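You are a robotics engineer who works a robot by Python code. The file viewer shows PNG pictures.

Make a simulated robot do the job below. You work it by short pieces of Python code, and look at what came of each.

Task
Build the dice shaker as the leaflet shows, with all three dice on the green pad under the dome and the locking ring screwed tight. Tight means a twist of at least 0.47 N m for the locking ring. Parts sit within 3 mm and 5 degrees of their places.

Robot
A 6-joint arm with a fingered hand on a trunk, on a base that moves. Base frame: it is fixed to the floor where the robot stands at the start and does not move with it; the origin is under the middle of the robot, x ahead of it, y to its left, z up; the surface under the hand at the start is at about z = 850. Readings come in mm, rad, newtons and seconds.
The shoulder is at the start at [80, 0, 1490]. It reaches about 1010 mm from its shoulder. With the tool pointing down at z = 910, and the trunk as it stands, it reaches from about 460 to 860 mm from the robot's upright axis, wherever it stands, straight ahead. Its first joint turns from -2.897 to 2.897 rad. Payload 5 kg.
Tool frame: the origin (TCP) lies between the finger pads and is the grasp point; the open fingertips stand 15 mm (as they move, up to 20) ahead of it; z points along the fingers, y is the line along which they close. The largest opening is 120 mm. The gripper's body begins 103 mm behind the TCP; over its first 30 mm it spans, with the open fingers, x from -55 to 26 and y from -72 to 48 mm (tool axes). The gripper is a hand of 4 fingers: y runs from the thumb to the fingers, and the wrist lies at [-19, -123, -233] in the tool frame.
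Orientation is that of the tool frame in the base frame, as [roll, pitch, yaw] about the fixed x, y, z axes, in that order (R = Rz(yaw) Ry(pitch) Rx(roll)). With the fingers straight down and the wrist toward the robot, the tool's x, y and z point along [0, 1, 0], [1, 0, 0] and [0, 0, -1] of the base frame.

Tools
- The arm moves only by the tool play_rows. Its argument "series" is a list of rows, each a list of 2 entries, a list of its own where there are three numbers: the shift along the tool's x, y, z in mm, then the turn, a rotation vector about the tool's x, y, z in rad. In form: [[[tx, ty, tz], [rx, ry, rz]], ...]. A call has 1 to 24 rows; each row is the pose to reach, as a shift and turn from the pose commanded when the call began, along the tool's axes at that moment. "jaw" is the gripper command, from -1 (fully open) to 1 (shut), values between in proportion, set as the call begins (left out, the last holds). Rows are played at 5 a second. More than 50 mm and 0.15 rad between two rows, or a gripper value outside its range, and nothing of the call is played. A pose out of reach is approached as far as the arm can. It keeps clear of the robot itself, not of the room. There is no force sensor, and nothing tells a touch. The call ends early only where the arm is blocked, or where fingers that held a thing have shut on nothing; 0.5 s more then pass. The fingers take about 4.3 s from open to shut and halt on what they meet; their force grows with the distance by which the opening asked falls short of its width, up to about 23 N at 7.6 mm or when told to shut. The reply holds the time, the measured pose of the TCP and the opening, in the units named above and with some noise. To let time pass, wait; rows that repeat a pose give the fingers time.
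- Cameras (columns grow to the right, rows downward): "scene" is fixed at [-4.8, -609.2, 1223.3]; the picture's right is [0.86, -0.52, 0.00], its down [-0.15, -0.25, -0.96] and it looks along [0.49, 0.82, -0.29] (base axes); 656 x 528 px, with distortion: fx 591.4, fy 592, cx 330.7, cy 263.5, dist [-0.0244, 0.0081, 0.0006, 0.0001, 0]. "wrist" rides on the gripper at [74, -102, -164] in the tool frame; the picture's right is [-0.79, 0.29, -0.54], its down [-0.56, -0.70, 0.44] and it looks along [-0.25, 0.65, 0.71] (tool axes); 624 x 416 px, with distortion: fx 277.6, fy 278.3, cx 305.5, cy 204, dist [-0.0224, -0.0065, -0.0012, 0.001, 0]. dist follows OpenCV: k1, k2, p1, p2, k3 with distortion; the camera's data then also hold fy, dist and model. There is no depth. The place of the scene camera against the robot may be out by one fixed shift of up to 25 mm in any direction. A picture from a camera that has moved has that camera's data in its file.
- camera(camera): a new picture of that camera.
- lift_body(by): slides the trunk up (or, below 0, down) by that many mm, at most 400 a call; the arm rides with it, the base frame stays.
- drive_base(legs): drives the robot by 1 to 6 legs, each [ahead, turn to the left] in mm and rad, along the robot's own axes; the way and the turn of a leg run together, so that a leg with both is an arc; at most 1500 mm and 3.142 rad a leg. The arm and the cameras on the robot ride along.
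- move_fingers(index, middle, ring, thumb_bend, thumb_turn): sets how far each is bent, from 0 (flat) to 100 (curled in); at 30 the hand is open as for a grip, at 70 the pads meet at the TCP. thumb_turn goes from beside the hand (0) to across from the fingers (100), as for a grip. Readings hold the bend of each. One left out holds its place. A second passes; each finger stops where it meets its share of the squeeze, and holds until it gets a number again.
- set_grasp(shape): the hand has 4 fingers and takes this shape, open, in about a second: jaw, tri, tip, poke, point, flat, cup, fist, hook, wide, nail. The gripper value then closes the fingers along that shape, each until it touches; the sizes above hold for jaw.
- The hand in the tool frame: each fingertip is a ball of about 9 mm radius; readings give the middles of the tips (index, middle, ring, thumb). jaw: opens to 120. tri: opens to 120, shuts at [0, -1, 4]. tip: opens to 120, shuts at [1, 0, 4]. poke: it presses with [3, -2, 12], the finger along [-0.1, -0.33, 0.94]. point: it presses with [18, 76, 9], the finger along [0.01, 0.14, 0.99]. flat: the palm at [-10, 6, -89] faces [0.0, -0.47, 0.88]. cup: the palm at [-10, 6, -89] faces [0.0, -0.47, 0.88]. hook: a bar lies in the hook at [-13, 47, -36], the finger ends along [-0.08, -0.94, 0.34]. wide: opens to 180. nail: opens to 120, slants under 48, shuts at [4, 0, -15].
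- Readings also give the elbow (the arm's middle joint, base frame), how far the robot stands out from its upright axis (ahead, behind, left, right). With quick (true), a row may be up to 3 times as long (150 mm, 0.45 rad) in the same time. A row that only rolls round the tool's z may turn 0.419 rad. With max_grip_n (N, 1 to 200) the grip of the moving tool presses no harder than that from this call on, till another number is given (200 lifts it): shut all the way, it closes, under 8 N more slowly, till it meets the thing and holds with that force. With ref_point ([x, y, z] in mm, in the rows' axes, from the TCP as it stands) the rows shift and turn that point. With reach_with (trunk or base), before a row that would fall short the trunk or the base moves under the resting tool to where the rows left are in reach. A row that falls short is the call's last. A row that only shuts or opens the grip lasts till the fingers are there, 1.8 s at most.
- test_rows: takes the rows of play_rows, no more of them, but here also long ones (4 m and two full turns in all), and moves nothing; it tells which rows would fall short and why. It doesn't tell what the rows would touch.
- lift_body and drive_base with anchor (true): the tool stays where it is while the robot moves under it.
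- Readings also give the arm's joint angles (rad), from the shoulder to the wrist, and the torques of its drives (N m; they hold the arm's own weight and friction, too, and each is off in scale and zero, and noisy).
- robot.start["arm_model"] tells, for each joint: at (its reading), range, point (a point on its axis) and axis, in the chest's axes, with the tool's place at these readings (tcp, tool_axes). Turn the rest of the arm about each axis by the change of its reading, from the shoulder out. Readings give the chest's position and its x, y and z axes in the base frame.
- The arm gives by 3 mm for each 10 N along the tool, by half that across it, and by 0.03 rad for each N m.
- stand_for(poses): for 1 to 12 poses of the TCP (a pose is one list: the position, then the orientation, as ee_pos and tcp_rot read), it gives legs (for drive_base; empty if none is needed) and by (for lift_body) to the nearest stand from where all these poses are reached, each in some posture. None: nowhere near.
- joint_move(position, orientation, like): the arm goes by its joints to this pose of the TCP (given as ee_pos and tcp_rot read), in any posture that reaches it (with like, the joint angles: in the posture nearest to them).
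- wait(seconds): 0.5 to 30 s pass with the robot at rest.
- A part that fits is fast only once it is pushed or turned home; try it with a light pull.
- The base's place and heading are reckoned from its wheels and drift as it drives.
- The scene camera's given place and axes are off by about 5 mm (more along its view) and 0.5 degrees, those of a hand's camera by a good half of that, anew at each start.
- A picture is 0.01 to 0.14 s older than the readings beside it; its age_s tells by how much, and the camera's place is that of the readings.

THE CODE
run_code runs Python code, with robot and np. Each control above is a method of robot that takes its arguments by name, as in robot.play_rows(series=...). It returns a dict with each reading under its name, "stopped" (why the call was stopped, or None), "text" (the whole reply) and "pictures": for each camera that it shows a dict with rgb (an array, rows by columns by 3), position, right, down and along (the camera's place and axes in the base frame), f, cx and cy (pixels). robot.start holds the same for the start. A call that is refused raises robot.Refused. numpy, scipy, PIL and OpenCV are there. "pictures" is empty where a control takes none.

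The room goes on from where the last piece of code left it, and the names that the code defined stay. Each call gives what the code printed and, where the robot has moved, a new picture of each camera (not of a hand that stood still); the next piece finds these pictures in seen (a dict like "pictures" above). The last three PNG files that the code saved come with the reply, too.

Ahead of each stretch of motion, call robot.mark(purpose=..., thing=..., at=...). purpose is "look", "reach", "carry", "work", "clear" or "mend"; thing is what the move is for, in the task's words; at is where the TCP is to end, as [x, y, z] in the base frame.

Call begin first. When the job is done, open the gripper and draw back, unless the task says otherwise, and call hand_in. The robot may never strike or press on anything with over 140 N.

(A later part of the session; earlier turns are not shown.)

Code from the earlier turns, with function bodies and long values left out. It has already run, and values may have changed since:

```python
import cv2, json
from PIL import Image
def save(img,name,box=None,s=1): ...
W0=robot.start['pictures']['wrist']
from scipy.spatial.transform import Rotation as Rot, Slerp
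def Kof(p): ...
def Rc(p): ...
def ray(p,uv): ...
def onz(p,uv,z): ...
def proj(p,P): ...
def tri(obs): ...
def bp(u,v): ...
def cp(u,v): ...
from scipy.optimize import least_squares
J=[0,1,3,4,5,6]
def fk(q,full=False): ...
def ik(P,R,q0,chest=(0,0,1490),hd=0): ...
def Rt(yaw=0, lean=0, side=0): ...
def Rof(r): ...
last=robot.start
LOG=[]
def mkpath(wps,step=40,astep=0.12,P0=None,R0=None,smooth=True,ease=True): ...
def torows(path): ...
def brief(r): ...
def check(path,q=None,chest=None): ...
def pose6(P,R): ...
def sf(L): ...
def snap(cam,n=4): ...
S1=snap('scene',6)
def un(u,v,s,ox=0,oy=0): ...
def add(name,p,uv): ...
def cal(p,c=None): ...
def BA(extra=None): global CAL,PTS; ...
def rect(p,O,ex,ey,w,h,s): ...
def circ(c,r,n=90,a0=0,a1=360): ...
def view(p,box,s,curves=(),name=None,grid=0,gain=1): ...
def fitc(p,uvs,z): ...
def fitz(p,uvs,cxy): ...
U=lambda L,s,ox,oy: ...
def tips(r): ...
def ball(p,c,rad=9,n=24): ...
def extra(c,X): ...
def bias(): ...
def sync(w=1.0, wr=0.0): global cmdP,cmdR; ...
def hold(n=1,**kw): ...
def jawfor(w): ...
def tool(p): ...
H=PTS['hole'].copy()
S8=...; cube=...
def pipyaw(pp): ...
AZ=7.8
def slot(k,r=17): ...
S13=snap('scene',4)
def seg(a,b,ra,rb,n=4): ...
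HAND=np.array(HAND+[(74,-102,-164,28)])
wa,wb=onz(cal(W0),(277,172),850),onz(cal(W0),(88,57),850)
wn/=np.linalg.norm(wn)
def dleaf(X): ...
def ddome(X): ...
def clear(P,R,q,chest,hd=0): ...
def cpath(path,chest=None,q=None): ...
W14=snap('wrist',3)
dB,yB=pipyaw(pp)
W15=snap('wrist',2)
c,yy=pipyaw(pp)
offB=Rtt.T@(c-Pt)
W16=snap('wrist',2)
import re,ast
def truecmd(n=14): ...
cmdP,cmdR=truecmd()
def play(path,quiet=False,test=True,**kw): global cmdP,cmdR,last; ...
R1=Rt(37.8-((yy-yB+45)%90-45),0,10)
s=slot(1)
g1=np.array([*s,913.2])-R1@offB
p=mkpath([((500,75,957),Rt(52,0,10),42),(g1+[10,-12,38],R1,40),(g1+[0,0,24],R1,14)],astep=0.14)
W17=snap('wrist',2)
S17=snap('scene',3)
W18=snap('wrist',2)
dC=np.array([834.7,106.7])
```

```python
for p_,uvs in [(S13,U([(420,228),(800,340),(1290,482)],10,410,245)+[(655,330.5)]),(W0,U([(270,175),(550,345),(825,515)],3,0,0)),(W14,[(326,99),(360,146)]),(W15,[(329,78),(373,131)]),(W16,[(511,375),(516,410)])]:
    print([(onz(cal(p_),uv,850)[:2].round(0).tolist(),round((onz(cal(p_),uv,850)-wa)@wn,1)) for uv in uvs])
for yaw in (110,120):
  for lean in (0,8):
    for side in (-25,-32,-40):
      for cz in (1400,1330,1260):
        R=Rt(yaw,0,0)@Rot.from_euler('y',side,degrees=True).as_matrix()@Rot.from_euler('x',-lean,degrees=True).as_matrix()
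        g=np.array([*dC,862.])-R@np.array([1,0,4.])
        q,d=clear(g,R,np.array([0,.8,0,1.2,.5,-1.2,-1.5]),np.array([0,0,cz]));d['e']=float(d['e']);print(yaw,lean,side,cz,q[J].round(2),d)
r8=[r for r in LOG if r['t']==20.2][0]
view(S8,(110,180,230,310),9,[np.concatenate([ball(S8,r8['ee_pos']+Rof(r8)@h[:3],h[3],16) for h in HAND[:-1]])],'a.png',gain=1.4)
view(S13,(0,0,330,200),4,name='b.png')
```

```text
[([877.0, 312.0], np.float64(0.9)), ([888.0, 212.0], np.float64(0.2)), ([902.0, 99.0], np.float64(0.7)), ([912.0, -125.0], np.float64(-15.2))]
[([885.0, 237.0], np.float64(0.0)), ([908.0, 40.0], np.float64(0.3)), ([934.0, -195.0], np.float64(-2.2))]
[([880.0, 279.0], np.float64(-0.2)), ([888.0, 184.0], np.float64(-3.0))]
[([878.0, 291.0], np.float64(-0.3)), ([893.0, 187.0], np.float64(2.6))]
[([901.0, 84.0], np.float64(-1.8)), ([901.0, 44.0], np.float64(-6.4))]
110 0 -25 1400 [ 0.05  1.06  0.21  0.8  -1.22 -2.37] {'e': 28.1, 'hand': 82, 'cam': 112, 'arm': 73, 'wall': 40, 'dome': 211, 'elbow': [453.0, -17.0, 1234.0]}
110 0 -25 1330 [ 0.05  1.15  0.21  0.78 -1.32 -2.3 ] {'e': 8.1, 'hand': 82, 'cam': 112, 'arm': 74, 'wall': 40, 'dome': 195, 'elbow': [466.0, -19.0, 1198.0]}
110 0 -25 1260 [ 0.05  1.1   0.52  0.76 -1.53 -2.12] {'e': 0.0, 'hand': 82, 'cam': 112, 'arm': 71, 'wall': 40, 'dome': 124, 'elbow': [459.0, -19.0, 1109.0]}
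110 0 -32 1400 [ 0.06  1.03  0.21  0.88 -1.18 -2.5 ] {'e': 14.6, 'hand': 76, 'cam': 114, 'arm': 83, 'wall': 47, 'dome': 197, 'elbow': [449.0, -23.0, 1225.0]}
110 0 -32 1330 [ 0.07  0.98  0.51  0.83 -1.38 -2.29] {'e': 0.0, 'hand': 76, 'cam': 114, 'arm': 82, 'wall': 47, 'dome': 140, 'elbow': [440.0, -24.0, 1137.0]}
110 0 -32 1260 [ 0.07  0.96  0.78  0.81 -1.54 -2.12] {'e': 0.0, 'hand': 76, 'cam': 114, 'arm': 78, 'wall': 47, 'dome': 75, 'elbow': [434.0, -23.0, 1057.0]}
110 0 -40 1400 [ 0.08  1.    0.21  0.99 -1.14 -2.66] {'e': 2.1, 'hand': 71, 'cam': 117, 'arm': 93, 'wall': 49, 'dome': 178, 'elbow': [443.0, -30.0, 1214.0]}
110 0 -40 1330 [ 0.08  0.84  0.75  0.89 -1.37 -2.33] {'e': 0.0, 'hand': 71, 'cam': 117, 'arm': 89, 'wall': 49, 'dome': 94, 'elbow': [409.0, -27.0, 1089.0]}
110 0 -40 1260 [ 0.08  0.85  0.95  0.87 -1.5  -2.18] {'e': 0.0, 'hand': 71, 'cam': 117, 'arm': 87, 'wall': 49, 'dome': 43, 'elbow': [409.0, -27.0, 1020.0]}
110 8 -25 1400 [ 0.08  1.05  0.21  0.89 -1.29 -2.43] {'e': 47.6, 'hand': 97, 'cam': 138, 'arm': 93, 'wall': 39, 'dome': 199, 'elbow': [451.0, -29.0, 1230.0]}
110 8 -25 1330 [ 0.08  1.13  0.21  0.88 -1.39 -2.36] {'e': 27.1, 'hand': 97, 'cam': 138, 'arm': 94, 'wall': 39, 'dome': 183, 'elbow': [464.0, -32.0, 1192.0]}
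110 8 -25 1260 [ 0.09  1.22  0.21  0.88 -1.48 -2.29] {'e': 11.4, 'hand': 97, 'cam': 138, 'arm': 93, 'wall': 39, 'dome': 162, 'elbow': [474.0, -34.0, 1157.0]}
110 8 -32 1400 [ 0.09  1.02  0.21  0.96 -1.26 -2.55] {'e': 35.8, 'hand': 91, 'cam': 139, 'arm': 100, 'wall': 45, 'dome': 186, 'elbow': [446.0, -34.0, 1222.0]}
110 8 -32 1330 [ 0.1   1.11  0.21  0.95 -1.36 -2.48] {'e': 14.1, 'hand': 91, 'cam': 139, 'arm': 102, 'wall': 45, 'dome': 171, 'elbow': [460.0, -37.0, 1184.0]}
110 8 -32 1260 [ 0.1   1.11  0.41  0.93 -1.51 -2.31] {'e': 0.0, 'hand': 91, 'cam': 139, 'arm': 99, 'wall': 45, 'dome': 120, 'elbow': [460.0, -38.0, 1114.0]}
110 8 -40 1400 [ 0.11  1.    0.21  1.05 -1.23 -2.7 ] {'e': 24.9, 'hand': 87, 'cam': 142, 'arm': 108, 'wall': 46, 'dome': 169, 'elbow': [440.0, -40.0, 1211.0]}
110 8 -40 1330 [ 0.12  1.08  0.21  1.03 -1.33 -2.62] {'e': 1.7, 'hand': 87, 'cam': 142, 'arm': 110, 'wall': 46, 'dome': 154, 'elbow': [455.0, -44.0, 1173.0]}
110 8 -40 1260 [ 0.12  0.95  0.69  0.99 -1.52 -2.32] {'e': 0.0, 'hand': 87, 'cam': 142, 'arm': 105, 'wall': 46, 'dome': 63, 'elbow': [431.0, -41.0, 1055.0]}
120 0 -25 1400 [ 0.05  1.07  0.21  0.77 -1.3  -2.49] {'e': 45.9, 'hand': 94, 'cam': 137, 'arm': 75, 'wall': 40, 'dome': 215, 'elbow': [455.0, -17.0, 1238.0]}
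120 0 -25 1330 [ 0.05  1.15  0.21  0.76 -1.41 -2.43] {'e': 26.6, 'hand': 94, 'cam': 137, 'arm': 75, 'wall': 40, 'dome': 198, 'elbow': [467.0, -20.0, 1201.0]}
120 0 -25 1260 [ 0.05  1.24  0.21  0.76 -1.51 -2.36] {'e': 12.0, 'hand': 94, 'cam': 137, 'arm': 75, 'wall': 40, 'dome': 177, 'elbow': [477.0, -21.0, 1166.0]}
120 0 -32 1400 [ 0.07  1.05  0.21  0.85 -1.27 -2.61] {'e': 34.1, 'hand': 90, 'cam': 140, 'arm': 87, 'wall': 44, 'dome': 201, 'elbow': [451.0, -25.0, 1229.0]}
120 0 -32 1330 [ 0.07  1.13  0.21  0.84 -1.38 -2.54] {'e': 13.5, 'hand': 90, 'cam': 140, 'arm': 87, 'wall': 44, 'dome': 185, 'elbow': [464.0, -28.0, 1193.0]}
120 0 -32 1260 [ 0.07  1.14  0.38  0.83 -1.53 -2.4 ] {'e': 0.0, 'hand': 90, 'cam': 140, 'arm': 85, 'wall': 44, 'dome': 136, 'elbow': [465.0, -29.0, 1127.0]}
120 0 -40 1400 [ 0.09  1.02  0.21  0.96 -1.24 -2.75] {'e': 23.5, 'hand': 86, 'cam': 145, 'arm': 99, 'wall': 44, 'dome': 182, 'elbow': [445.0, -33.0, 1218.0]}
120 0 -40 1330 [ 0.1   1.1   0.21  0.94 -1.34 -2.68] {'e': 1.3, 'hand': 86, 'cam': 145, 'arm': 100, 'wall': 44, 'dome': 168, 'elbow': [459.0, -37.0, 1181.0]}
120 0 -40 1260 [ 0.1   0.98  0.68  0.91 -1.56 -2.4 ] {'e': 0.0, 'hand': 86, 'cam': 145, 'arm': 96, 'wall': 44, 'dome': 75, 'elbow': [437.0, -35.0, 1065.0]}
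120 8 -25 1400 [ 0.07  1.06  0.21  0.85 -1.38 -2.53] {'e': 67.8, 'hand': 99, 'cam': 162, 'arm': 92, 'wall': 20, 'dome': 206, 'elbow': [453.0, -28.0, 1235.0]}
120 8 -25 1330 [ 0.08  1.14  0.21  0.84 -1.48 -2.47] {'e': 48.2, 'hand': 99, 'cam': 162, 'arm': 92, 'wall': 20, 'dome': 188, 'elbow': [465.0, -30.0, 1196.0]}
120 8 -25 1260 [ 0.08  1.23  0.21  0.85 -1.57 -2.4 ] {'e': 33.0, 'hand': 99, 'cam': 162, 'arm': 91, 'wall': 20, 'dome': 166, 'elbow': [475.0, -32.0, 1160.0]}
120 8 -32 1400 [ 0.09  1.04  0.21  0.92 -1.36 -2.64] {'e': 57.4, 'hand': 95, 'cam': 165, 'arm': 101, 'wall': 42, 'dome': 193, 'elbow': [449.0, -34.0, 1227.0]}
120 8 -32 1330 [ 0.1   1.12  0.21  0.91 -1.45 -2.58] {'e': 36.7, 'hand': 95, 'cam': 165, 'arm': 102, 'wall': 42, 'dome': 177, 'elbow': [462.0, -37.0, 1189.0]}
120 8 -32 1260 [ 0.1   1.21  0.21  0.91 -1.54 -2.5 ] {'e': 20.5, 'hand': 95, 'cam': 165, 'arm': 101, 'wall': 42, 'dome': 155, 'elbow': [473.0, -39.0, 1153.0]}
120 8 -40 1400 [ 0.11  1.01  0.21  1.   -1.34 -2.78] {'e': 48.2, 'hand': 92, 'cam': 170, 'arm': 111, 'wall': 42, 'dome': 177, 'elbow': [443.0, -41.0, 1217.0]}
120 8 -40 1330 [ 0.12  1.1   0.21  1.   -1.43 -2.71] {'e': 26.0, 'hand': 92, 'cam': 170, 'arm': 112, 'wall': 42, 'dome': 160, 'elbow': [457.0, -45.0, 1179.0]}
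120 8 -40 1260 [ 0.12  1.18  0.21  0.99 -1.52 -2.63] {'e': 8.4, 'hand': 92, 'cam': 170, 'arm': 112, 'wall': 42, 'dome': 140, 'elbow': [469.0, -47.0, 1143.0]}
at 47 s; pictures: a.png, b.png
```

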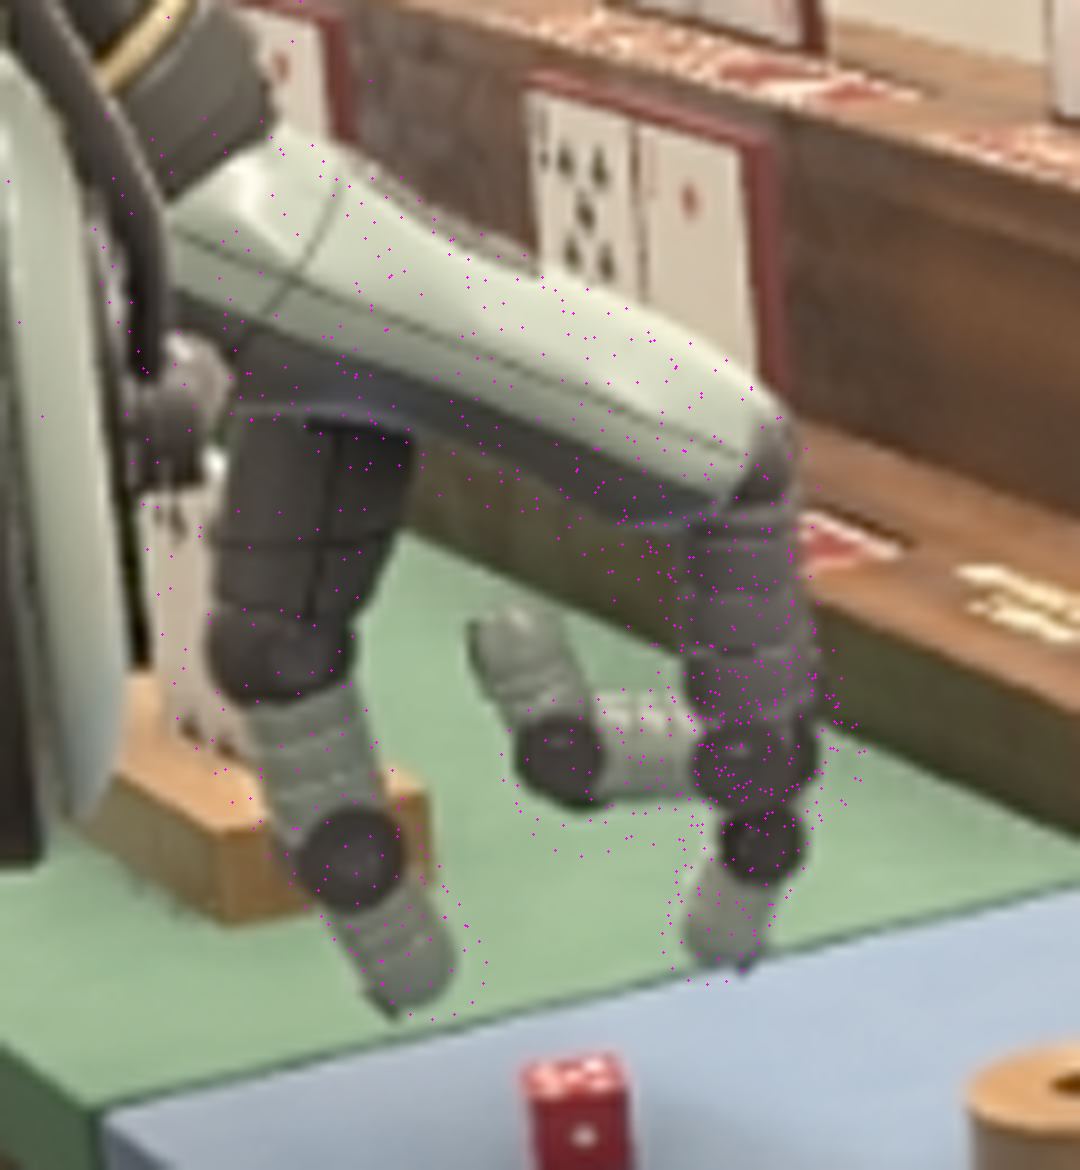

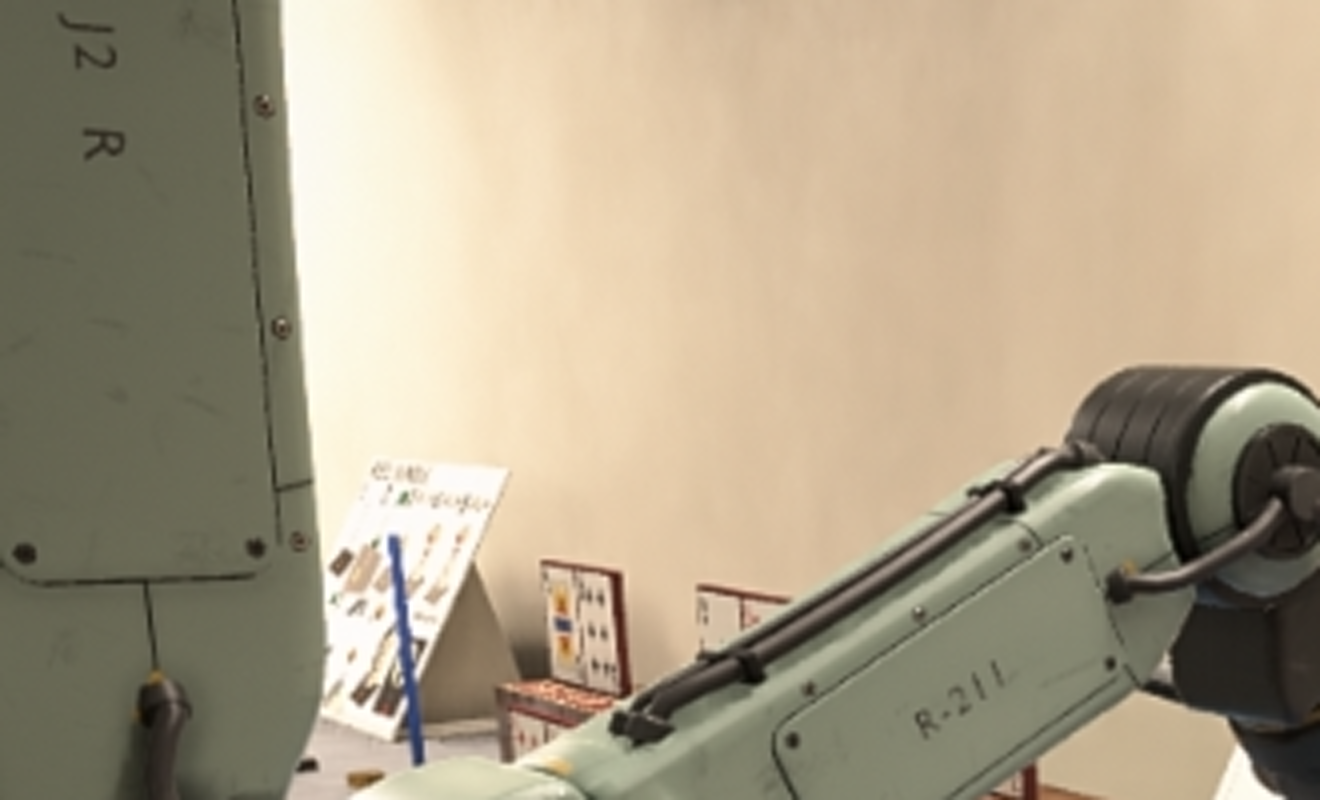

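```python
def Rg(yaw,lean,side): return Rt(yaw,0,0)@Rot.from_euler('y',side,degrees=True).as_matrix()@Rot.from_euler('x',-lean,degrees=True).as_matrix()
RC=Rg(31,10,25)
gC=np.array([*dC,862.6])-RC@np.array([1,3,4.]);print(gC)
M1=np.array([770,-25,1085.])
pC1=mkpath([((560,10,995),Rg(33,3,16)),((660,-25,1045),Rg(31,8,22)),(M1,RC)],step=45)
q=cpath(pC1)
for dz in (50,100,150): q=cpath([(M1-[0,0,dz],RC)],(0,0,1490-dz),q)
pC2=mkpath([((805,30,918),RC,30),(gC+[-10,-18,32],RC,25)],P0=M1-[0,0,150],R0=RC)
q=cpath(pC2+[(gC+[-2,-4,18],RC),(gC,RC)],(0,0,1340),q)
print('place');s=slot(2)
cpath([(np.array([*s,950]),Rg(-22,10,25)),(np.array([*s,912]),Rg(-22,10,25))],(0,0,1490));
```

```text
[832.783 102.805 865.275]
[477.  93. 965.] [ 0.08 -0.08  2.09  0.52 -1.55 -0.5 ] {'e': 0.0, 'hand': 110, 'cam': 307, 'arm': 296, 'wall': 352, 'dome': 172, 'elbow': [85.0, -2.0, 1081.0]}
[506.  65. 975.] [ 0.17  0.    2.02  0.58 -1.6  -0.54] {'e': 0.0, 'hand': 95, 'cam': 292, 'arm': 291, 'wall': 327, 'dome': 154, 'elbow': [119.0, -8.0, 1083.0]}
[534.  36. 986.] [ 0.25  0.09  1.93  0.64 -1.64 -0.56] {'e': 0.0, 'hand': 90, 'cam': 279, 'arm': 291, 'wall': 303, 'dome': 138, 'elbow': [153.0, -20.0, 1088.0]}
[564.   9. 997.] [ 0.31  0.18  1.84  0.69 -1.67 -0.58] {'e': 0.0, 'hand': 85, 'cam': 271, 'arm': 295, 'wall': 277, 'dome': 125, 'elbow': [186.0, -35.0, 1096.0]}
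[ 599.   -4. 1015.] [ 0.33  0.27  1.74  0.73 -1.66 -0.56] {'e': 0.0, 'hand': 81, 'cam': 261, 'arm': 295, 'wall': 245, 'dome': 121, 'elbow': [219.0, -49.0, 1108.0]}
[ 635.  -16. 1032.] [ 0.35  0.37  1.63  0.78 -1.64 -0.55] {'e': 0.0, 'hand': 85, 'cam': 252, 'arm': 297, 'wall': 214, 'dome': 128, 'elbow': [251.0, -63.0, 1124.0]}
[ 672.  -25. 1049.] [ 0.35  0.46  1.51  0.81 -1.61 -0.54] {'e': 0.0, 'hand': 91, 'cam': 243, 'arm': 295, 'wall': 179, 'dome': 137, 'elbow': [282.0, -76.0, 1142.0]}
[ 711.  -25. 1064.] [ 0.34  0.56  1.37  0.82 -1.57 -0.55] {'e': 0.0, 'hand': 95, 'cam': 226, 'arm': 285, 'wall': 140, 'dome': 155, 'elbow': [315.0, -84.0, 1166.0]}
[ 750.  -25. 1078.] [ 0.32  0.67  1.21  0.83 -1.51 -0.56] {'e': 0.0, 'hand': 105, 'cam': 215, 'arm': 276, 'wall': 101, 'dome': 178, 'elbow': [348.0, -91.0, 1194.0]}
[ 770.  -25. 1085.] [ 0.32  0.73  1.12  0.84 -1.48 -0.58] {'e': 0.0, 'hand': 112, 'cam': 212, 'arm': 273, 'wall': 82, 'dome': 194, 'elbow': [365.0, -94.0, 1211.0]}
[ 770.  -25. 1035.] [ 0.32  0.73  1.11  0.84 -1.48 -0.58] {'e': 0.0, 'hand': 121, 'cam': 189, 'arm': 256, 'wall': 82, 'dome': 145, 'elbow': [365.0, -93.0, 1162.0]}
[770. -25. 985.] [ 0.32  0.73  1.11  0.84 -1.48 -0.58] {'e': 0.0, 'hand': 133, 'cam': 174, 'arm': 241, 'wall': 82, 'dome': 95, 'elbow': [365.0, -93.0, 1112.0]}
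[770. -25. 935.] [ 0.32  0.73  1.11  0.84 -1.48 -0.58] {'e': 0.0, 'hand': 144, 'cam': 161, 'arm': 226, 'wall': 82, 'dome': 46, 'elbow': [365.0, -93.0, 1062.0]}
[777. -14. 931.] [ 0.3   0.74  1.08  0.83 -1.46 -0.58] {'e': 0.0, 'hand': 140, 'cam': 148, 'arm': 216, 'wall': 73, 'dome': 48, 'elbow': [369.0, -88.0, 1065.0]}
[792.   9. 924.] [ 0.26  0.76  1.02  0.83 -1.4  -0.59] {'e': 0.0, 'hand': 132, 'cam': 121, 'arm': 194, 'wall': 56, 'dome': 56, 'elbow': [379.0, -78.0, 1072.0]}
[806.  32. 917.] [ 0.22  0.79  0.95  0.82 -1.34 -0.59] {'e': 0.0, 'hand': 122, 'cam': 95, 'arm': 172, 'wall': 40, 'dome': 67, 'elbow': [388.0, -68.0, 1080.0]}
[813.  53. 909.] [ 0.18  0.8   0.91  0.82 -1.3  -0.59] {'e': 0.0, 'hand': 111, 'cam': 73, 'arm': 153, 'wall': 30, 'dome': 73, 'elbow': [392.0, -58.0, 1083.0]}
[819.  74. 901.] [ 0.15  0.81  0.86  0.81 -1.25 -0.6 ] {'e': 0.0, 'hand': 103, 'cam': 51, 'arm': 133, 'wall': 21, 'dome': 80, 'elbow': [397.0, -48.0, 1087.0]}
[823.  85. 897.] [ 0.14  0.82  0.83  0.81 -1.22 -0.6 ] {'e': 0.0, 'hand': 101, 'cam': 40, 'arm': 122, 'wall': 17, 'dome': 85, 'elbow': [400.0, -43.0, 1089.0]}
[831.  99. 883.] [ 0.11  0.85  0.73  0.83 -1.16 -0.64] {'e': 0.0, 'hand': 101, 'cam': 27, 'arm': 108, 'wall': 7, 'dome': 96, 'elbow': [409.0, -37.0, 1100.0]}
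[833. 103. 865.] [ 0.11  0.87  0.63  0.85 -1.1  -0.7 ] {'e': 0.0, 'hand': 102, 'cam': 26, 'arm': 102, 'wall': 5, 'dome': 101, 'elbow': [414.0, -35.0, 1107.0]}
place
[455. 107. 950.] [-0.36 -0.45  2.21 -0.36 -0.92  1.03] {'e': 0.0, 'hand': 134, 'cam': 310, 'arm': 370, 'wall': 404, 'dome': 148, 'elbow': [-54.0, -50.0, 1107.0]}
[455. 107. 912.] [-0.36 -0.45  2.09 -0.4  -0.81  1.08] {'e': 0.0, 'hand': 115, 'cam': 291, 'arm': 351, 'wall': 404, 'dome': 134, 'elbow': [-55.0, -50.0, 1107.0]}
at 47 s; pictures: none, as the robot has not moved
```

```python
robot.mark(purpose='reach',thing='die',at=gC.tolist())
play(pC1,jaw=jawfor(38),quiet=True)
r=robot.lift_body(by=-150);last=r;print(r['stopped'],r['ee_pos'],r['chest position'])
cmdP,cmdR=truecmd()
pC2=mkpath([((805,30,918),RC,30),(gC+[-10,-18,32],RC,22)])
cpath(pC2[:1])
play(pC2)
W19=snap('wrist',3);S19=snap('scene',4);print(tool(W19)[0])
view(W19,(220,190,370,340),7,[cube(dC,30,868.3,18)],'a.png')
view(S19,(400,90,656,340),5,[cube(dC,30,868.3,18),ball(S19,W19['position'],28)],'b.png')
```

```text
None [768.7, -25.4, 934.9] [0.8, 0.2, 1340.1]
truecmd [768.928 -25.312 933.944  -0.001   0.001  -0.004] rms 0.28 14 [[0.9, 27.9, 4.9], [-11.0, -4.0, -56.2], [-33.0, -8.0, -65.9], [-0.0, -28.9, 2.9]]
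[776. -15. 931.] [ 0.3   0.73  1.09  0.84 -1.46 -0.58] {'e': 0.0, 'hand': 140, 'cam': 150, 'arm': 217, 'wall': 75, 'dome': 47, 'elbow': [368.0, -89.0, 1063.0]}
t 53.4 stop None pos [823.9, 83.4, 897.8] cmd [822.783  84.805 897.275] drot [0.001 0.    0.004] w 37.1 bend [57.0, 93.0, 95.0, 57.0, 100.0]
  q [0.134, 0.822, 0.0, 0.829, 0.812, -1.225, -0.602] tq [-0.49, 38.79, -0.09, 8.58, 1.57, 0.66, -0.01] chest [0.9, 0.1, 1340.1]
  tips [[1.0, 27.9, 4.8], [-10.4, -4.3, -56.1], [-32.8, -7.7, -66.4], [-0.2, -29.6, 3.4]]
[824.4    86.79  897.272]
at 53 s; pictures: scene, wrist, a.png, b.png
```

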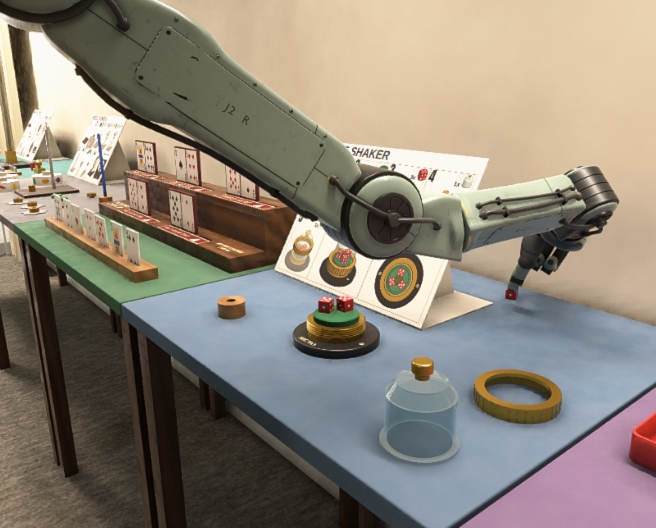

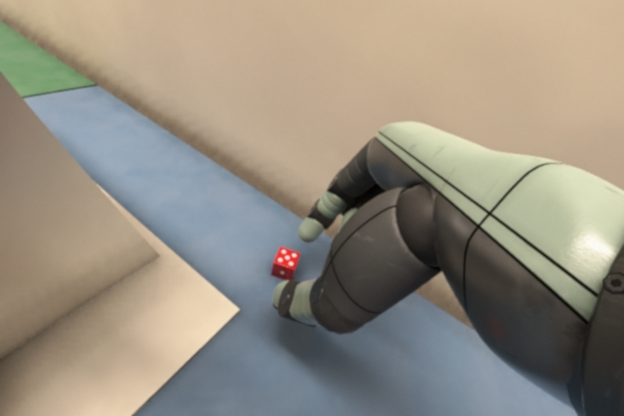

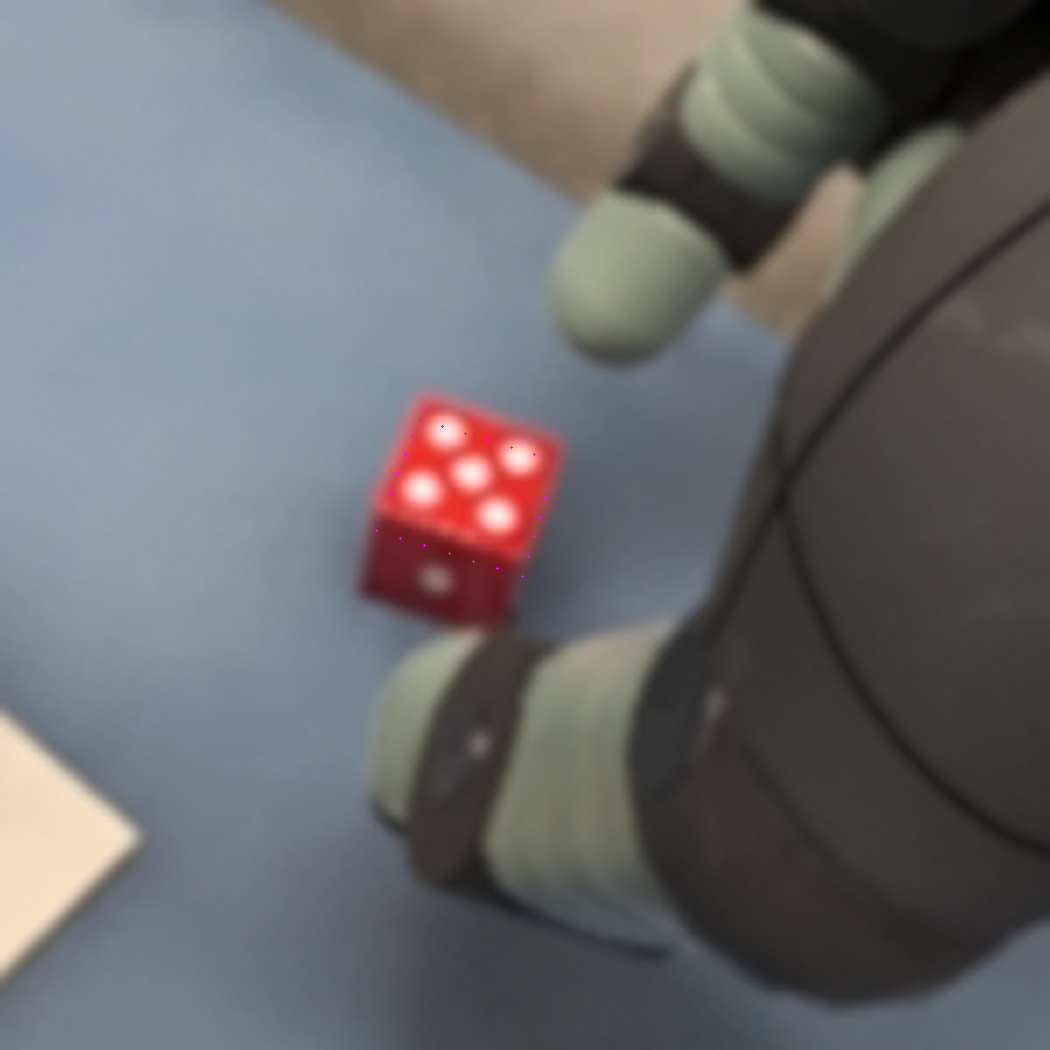

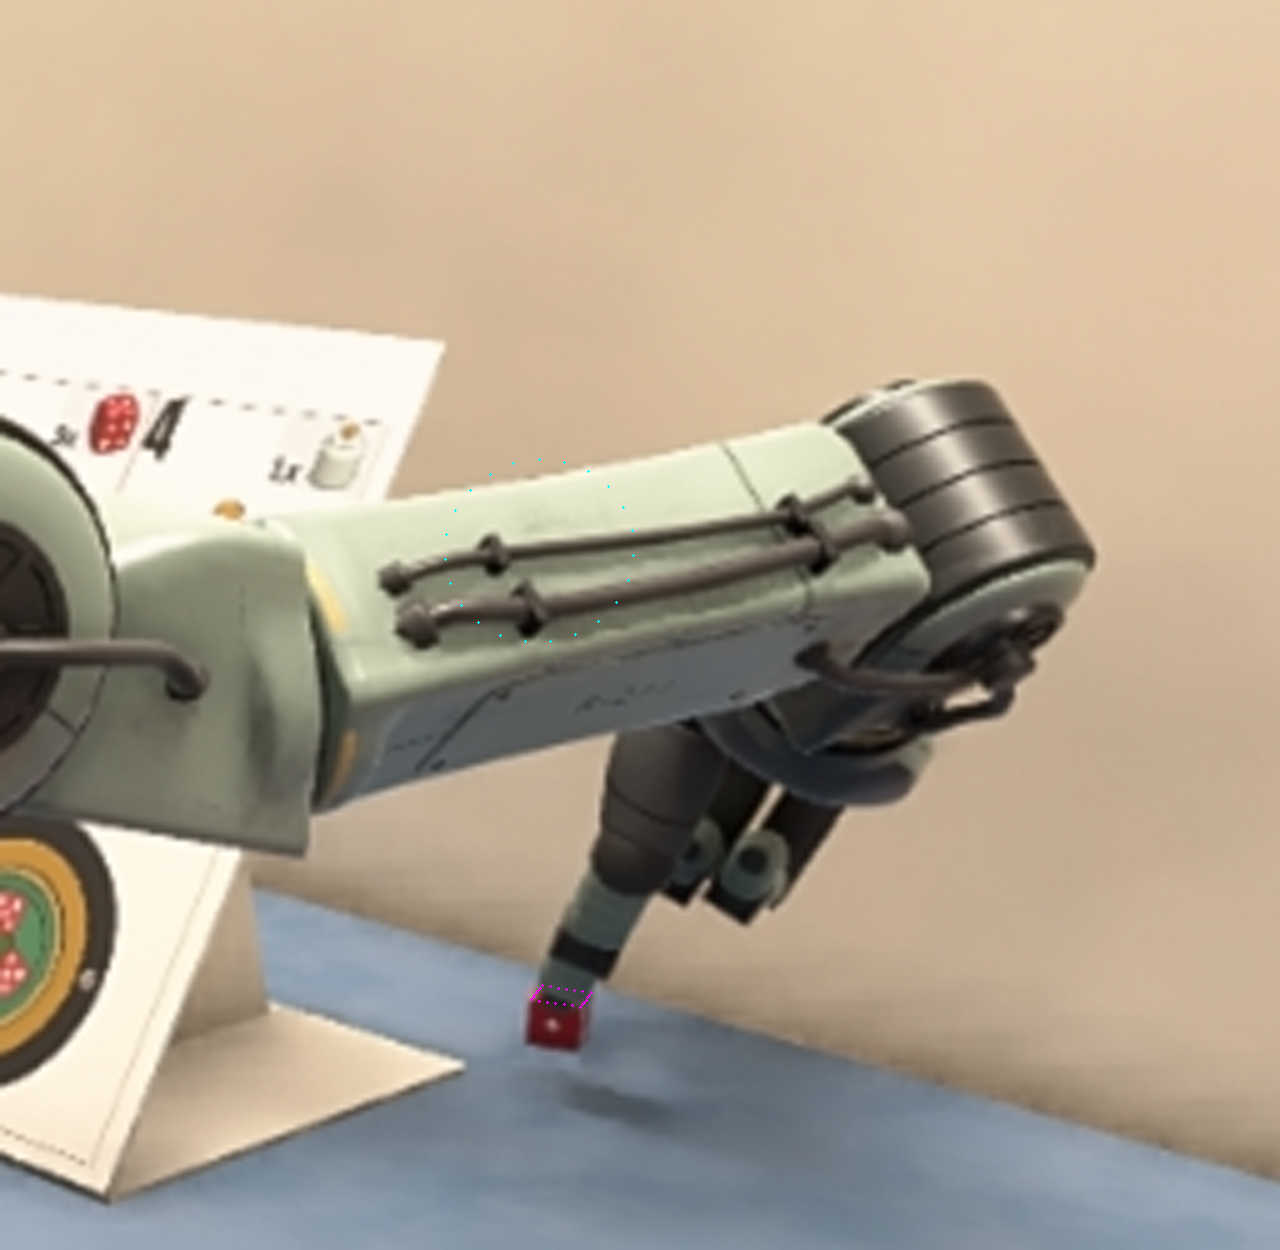

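```python
pp=np.array([onz(cal(W19),uv,868.5) for uv in U([(470,472),(444,431),(519,456),(497,515),(421,489)],7,220,190)])
cC,yC=pipyaw(pp);print(cC,yC)
print(onz(cal(W19),un(142,834,7,220,190),852.3),PTS['flap'])
print([round((onz(cal(W19),uv,850)-wa)@wn,1) for uv in U([(255,0),(580,205),(780,338)],7,220,190)+[(470,327)]])
print(tri([(cal(W19),un(470,472,7,220,190)),(cal(S1),un(1261,768,5,260,135))]),tri([(cal(W19),un(470,472,7,220,190)),(cal(W0),un(398,316,3))]))
```

```text
[837.114 108.913 868.5  ] 28.40864595539022
[784.439 103.796 852.3  ] [782.723 101.844 852.313]
[np.float64(1.5), np.float64(3.5), np.float64(3.4), np.float64(5.9)]
(array([837.329, 109.031, 868.246]), [0.1, 0.1]) (array([848.915, 116.27 , 850.825]), [0.6, 0.6])
at 53 s; pictures: none, as the robot has not moved
```

```python
dC=np.array([835.2,107.0]);RC=Rg(29.5,10,25)
gC=np.array([*dC,862.4])-RC@np.array([1,2.5,4.]);print(gC)
p=mkpath([(gC+[-2,-5,18],RC),(gC,RC)],step=9)
cpath(p)
play(p)
W20=snap('wrist',2);S20=snap('scene',3);print(tool(W20)[0])
view(W20,(220,190,370,340),7,[cube(dC,28.4,868.3,18)],'a.png')
view(S20,(470,230,600,320),9,[cube(dC,28.4,868.3,18)],'b.png')
```

```text
[833.628 103.368 865.154]
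[824.  87. 895.] [ 0.13  0.81  0.83  0.81 -1.21 -0.6 ] {'e': 0.0, 'hand': 101, 'cam': 37, 'arm': 119, 'wall': 15, 'dome': 85, 'elbow': [401.0, -42.0, 1089.0]}
[828.  92. 889.] [ 0.12  0.82  0.8   0.81 -1.18 -0.6 ] {'e': 0.0, 'hand': 101, 'cam': 31, 'arm': 113, 'wall': 11, 'dome': 88, 'elbow': [402.0, -39.0, 1090.0]}
[831.  98. 884.] [ 0.11  0.82  0.78  0.81 -1.16 -0.6 ] {'e': 0.0, 'hand': 99, 'cam': 25, 'arm': 107, 'wall': 8, 'dome': 90, 'elbow': [404.0, -36.0, 1092.0]}
[832. 100. 877.] [ 0.11  0.83  0.74  0.82 -1.13 -0.62] {'e': 0.0, 'hand': 99, 'cam': 24, 'arm': 104, 'wall': 6, 'dome': 92, 'elbow': [406.0, -35.0, 1094.0]}
[833. 102. 869.] [ 0.11  0.84  0.71  0.83 -1.11 -0.64] {'e': 0.0, 'hand': 99, 'cam': 23, 'arm': 101, 'wall': 5, 'dome': 94, 'elbow': [408.0, -34.0, 1097.0]}
[834. 103. 865.] [ 0.1   0.84  0.69  0.83 -1.1  -0.65] {'e': 0.0, 'hand': 99, 'cam': 23, 'arm': 100, 'wall': 4, 'dome': 95, 'elbow': [409.0, -33.0, 1099.0]}
t 54.9 stop None pos [834.6, 101.2, 870.4] cmd [833.628 103.368 865.154] drot [-0.001  0.001  0.002] w 37.8 bend [57.0, 93.0, 95.0, 57.0, 100.0]
  q [0.103, 0.853, 0.0, 0.681, 0.831, -1.107, -0.651] tq [-2.79, 32.62, -0.32, 6.24, 0.64, 0.52, -0.1] chest [-2.1, -0.8, 1340.8]
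  tips [[1.0, 27.9, 4.8], [-10.4, -4.3, -56.1], [-32.8, -7.7, -66.4], [-0.2, -29.6, 3.4]]
[834.065 102.201 868.851]
at 55 s; pictures: scene, wrist, a.png, b.png
```

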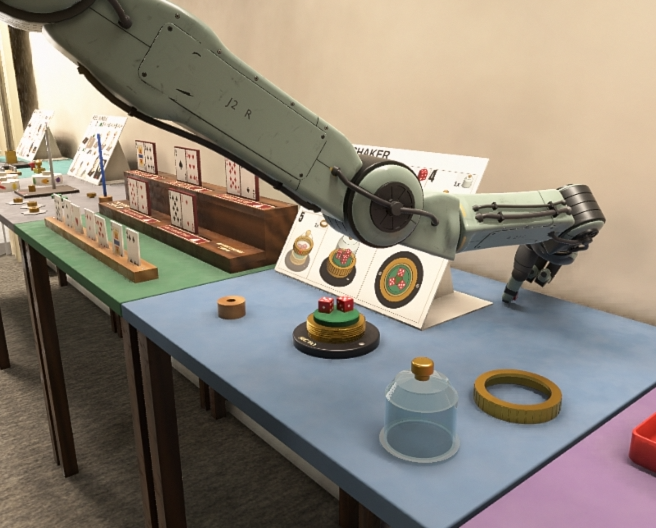

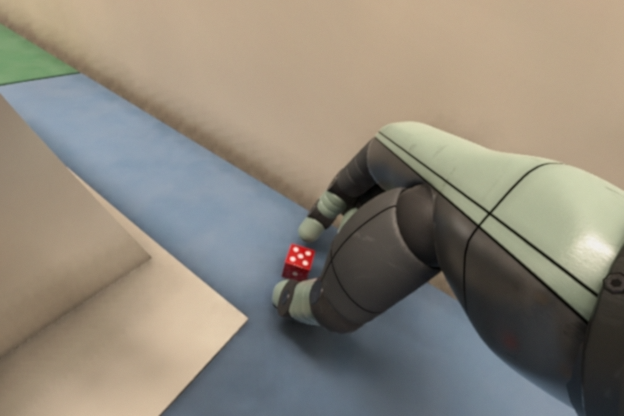

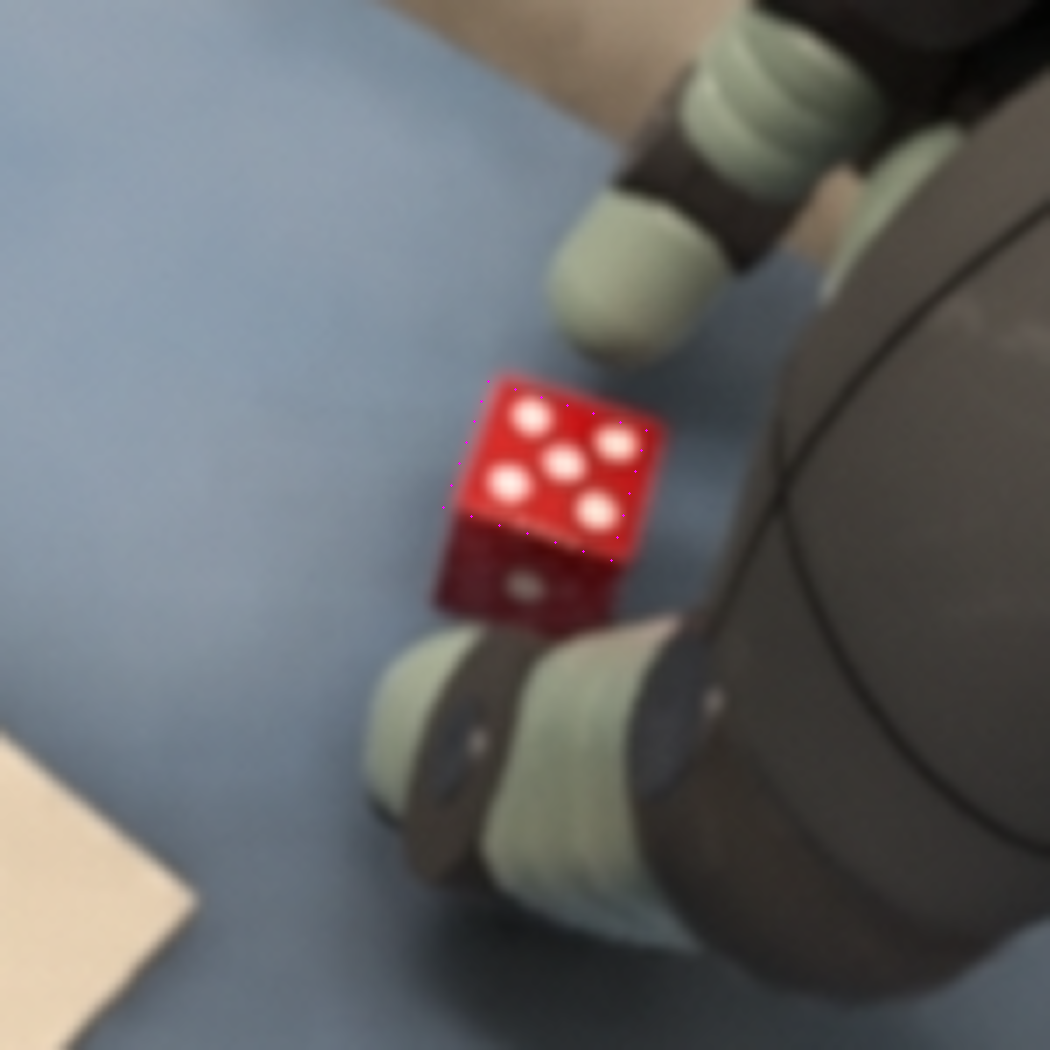

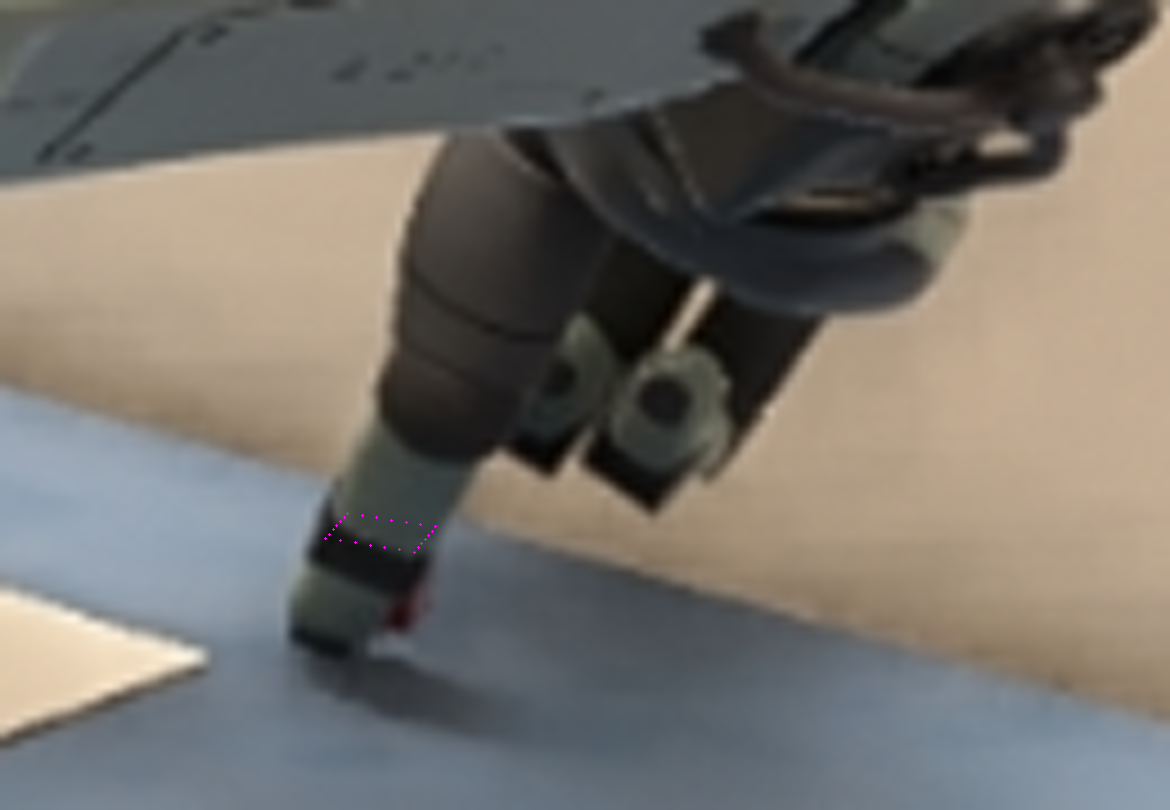

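```python
last=robot.wait(seconds=0.5);brief(last)
W20=snap('wrist',2);S20=snap('scene',3);print(tool(W20)[0]);print(tips(last))
view(W20,(220,190,370,340),7,[cube(dC,28.4,868.3,18,all=True),[PTS['flap']]],'a.png')
view(S20,(490,270,550,320),18,[cube(dC,28.4,868.3,18,all=True),ball(S20,tips(last)[3]),[tips(last)[3]*[1,1,0]+[0,0,850]]],'b.png',gain=1.5)
```

```text
t 55.4 stop None pos [835.1, 101.1, 870.9] cmd [833.628 103.368 865.154] drot [-0.005 -0.001  0.003] w 36.3 bend [57.0, 93.0, 95.0, 58.0, 100.0]
  q [0.103, 0.855, 0.0, 0.681, 0.826, -1.108, -0.649] tq [-2.36, 31.67, -0.56, 6.07, 0.44, 0.26, -0.12] chest [-1.9, -0.7, 1340.7]
  tips [[1.0, 27.9, 4.8], [-10.4, -4.3, -56.1], [-32.8, -7.7, -66.4], [-0.6, -29.1, 4.5]]
[834.837 103.346 870.361]
[[859.271 115.864 871.376]
 [839.002  66.188 916.064]
 [846.591  42.496 915.37 ]
 [809.171  90.266 862.084]]
at 55 s; pictures: scene, wrist, a.png, b.png
```

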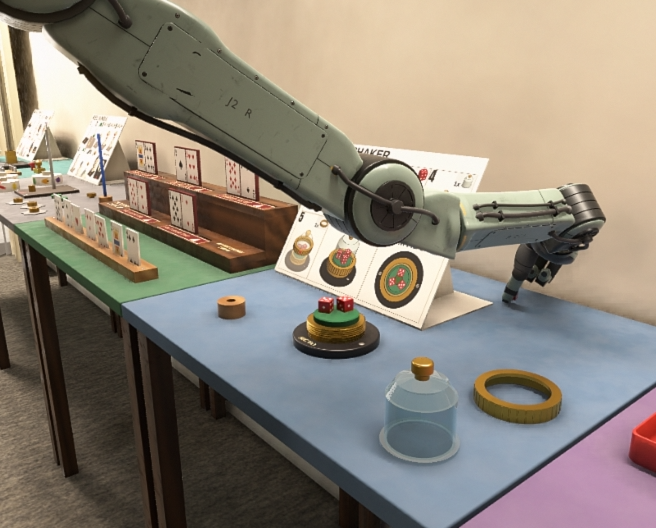

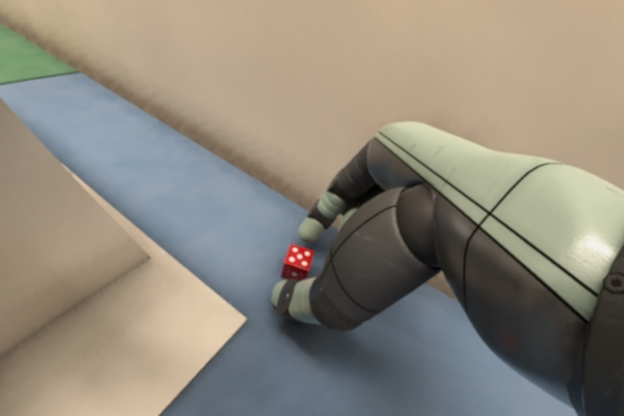

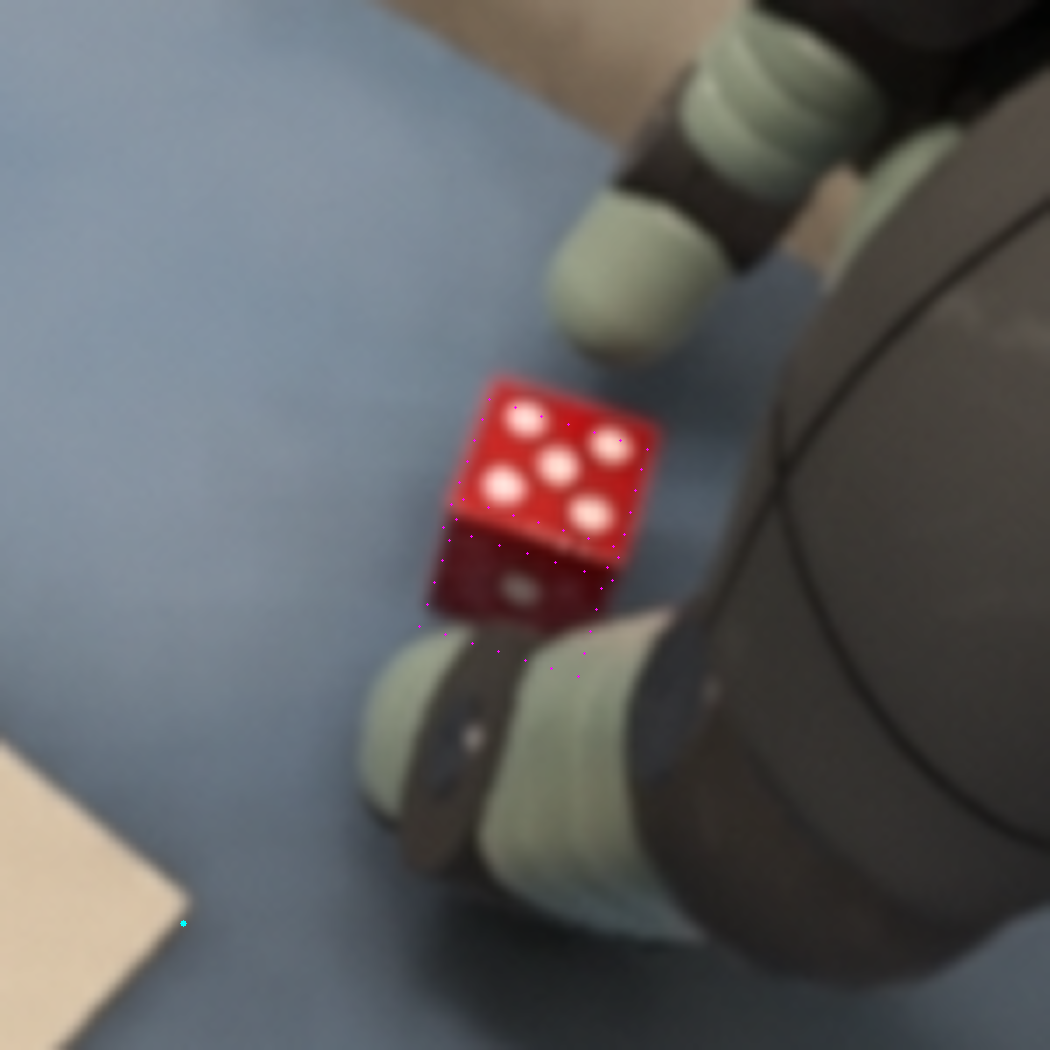

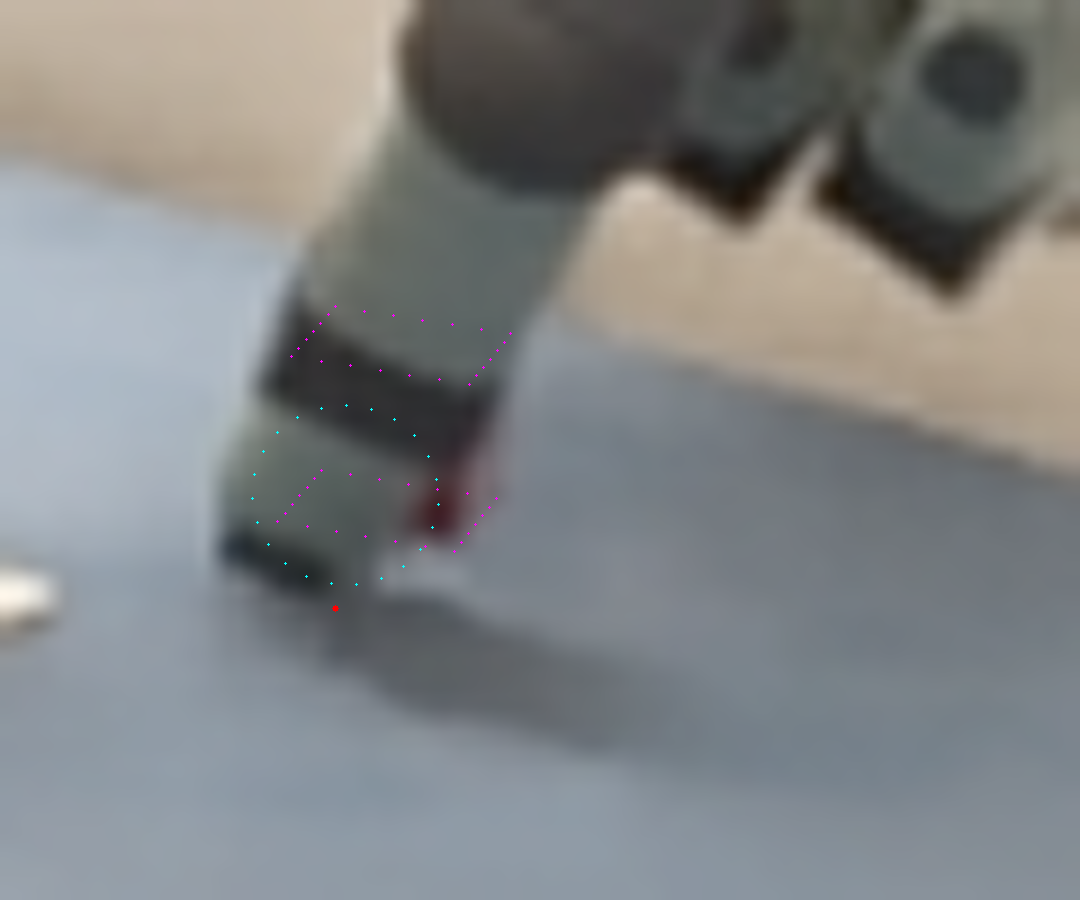

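```python
wt=np.cross([0,0,1.],wn)
def wallimg(p,d,mask,t0=0,t1=700,z0=880,z1=1150,st=3):
    a,b=np.meshgrid(np.arange(t0,t1,st),np.arange(z1,z0,-st))
    P=wa*[1,1,0]+wn*d+a[...,None]*wt+b[...,None]*np.array([0,0,1.])
    c=cal(p);X=(P.reshape(-1,3)-c['position'])@Rc(c);ok=((X[:,2]>20)&(np.hypot(X[:,0],X[:,1])<1.5*X[:,2])).reshape(a.shape)
    uv=proj(c,P.reshape(-1,3)).reshape(*a.shape,2).astype(np.float32)
    g=cv2.remap(np.log(p['rgb'].astype(np.float32).mean(2)+1),uv[...,0],uv[...,1],cv2.INTER_LINEAR)
    m=(cv2.remap(mask.astype(np.float32),uv[...,0],uv[...,1],cv2.INTER_LINEAR)>.99)*ok*np.float32(1)
    G=lambda x,s:cv2.GaussianBlur(x*m,(0,0),s)/(cv2.GaussianBlur(m,(0,0),s)+1e-6)
    return (G(g,1.2)-G(g,5))*m,cv2.erode(m,np.ones((11,11)))>0
def wmask(p,poly):
    m=np.zeros(p['rgb'].shape[:2],np.uint8);cv2.fillPoly(m,[np.array(poly,np.int32)],1);return m
V={'W19':(W19,wmask(W19,[(30,0),(623,0),(623,165),(540,145),(400,110),(310,180)])),'W0':(W0,wmask(W0,[(115,0),(623,0),(623,165),(540,145),(400,110),(310,160),(100,45)])),'S':(S13,wmask(S13,[(300,0),(655,0),(655,310),(470,250),(500,150),(330,100)])),'W15':(W15,wmask(W15,[(420,0),(623,0),(623,165),(540,145),(390,110),(350,70)]))}
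for a,b in [('W19','W0'),('W19','S'),('W0','S'),('W15','S'),('W15','W0')]:
    out=[]
    for d in range(-10,75,7):
        A,ma=wallimg(V[a][0],d,V[a][1]);B,mb=wallimg(V[b][0],d,V[b][1]);m=ma&mb
        out.append((d,round(float(np.corrcoef(A[m],B[m])[0,1]),2)))
    print(a,b,m.sum(),out)
Image.fromarray(cv2.resize(np.clip(128+8000*np.vstack([wallimg(V[k][0],20,V[k][1])[0] for k in V]),0,255).astype(np.uint8),None,fx=3,fy=3)).save('a.png')
```

```text
W19 W0 1205 [(-10, 0.17), (-3, 0.28), (4, 0.42), (11, 0.49), (18, 0.53), (25, 0.57), (32, 0.53), (39, 0.48), (46, 0.35), (53, 0.22), (60, 0.02), (67, -0.11), (74, -0.24)]
W19 S 2925 [(-10, 0.28), (-3, 0.29), (4, 0.32), (11, 0.36), (18, 0.42), (25, 0.48), (32, 0.52), (39, 0.46), (46, 0.46), (53, 0.39), (60, 0.31), (67, 0.21), (74, 0.15)]
W0 S 4396 [(-10, 0.27), (-3, 0.35), (4, 0.42), (11, 0.47), (18, 0.51), (25, 0.54), (32, 0.54), (39, 0.5), (46, 0.45), (53, 0.39), (60, 0.33), (67, 0.28), (74, 0.23)]
W15 S 2370 [(-10, 0.39), (-3, 0.38), (4, 0.42), (11, 0.38), (18, 0.37), (25, 0.33), (32, 0.32), (39, 0.25), (46, 0.24), (53, 0.21), (60, 0.15), (67, 0.08), (74, 0.04)]
W15 W0 1241 [(-10, 0.11), (-3, 0.2), (4, 0.26), (11, 0.21), (18, 0.27), (25, 0.13), (32, 0.06), (39, 0.0), (46, -0.06), (53, -0.1), (60, -0.21), (67, -0.27), (74, -0.29)]
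at 55 s; pictures: a.png
```

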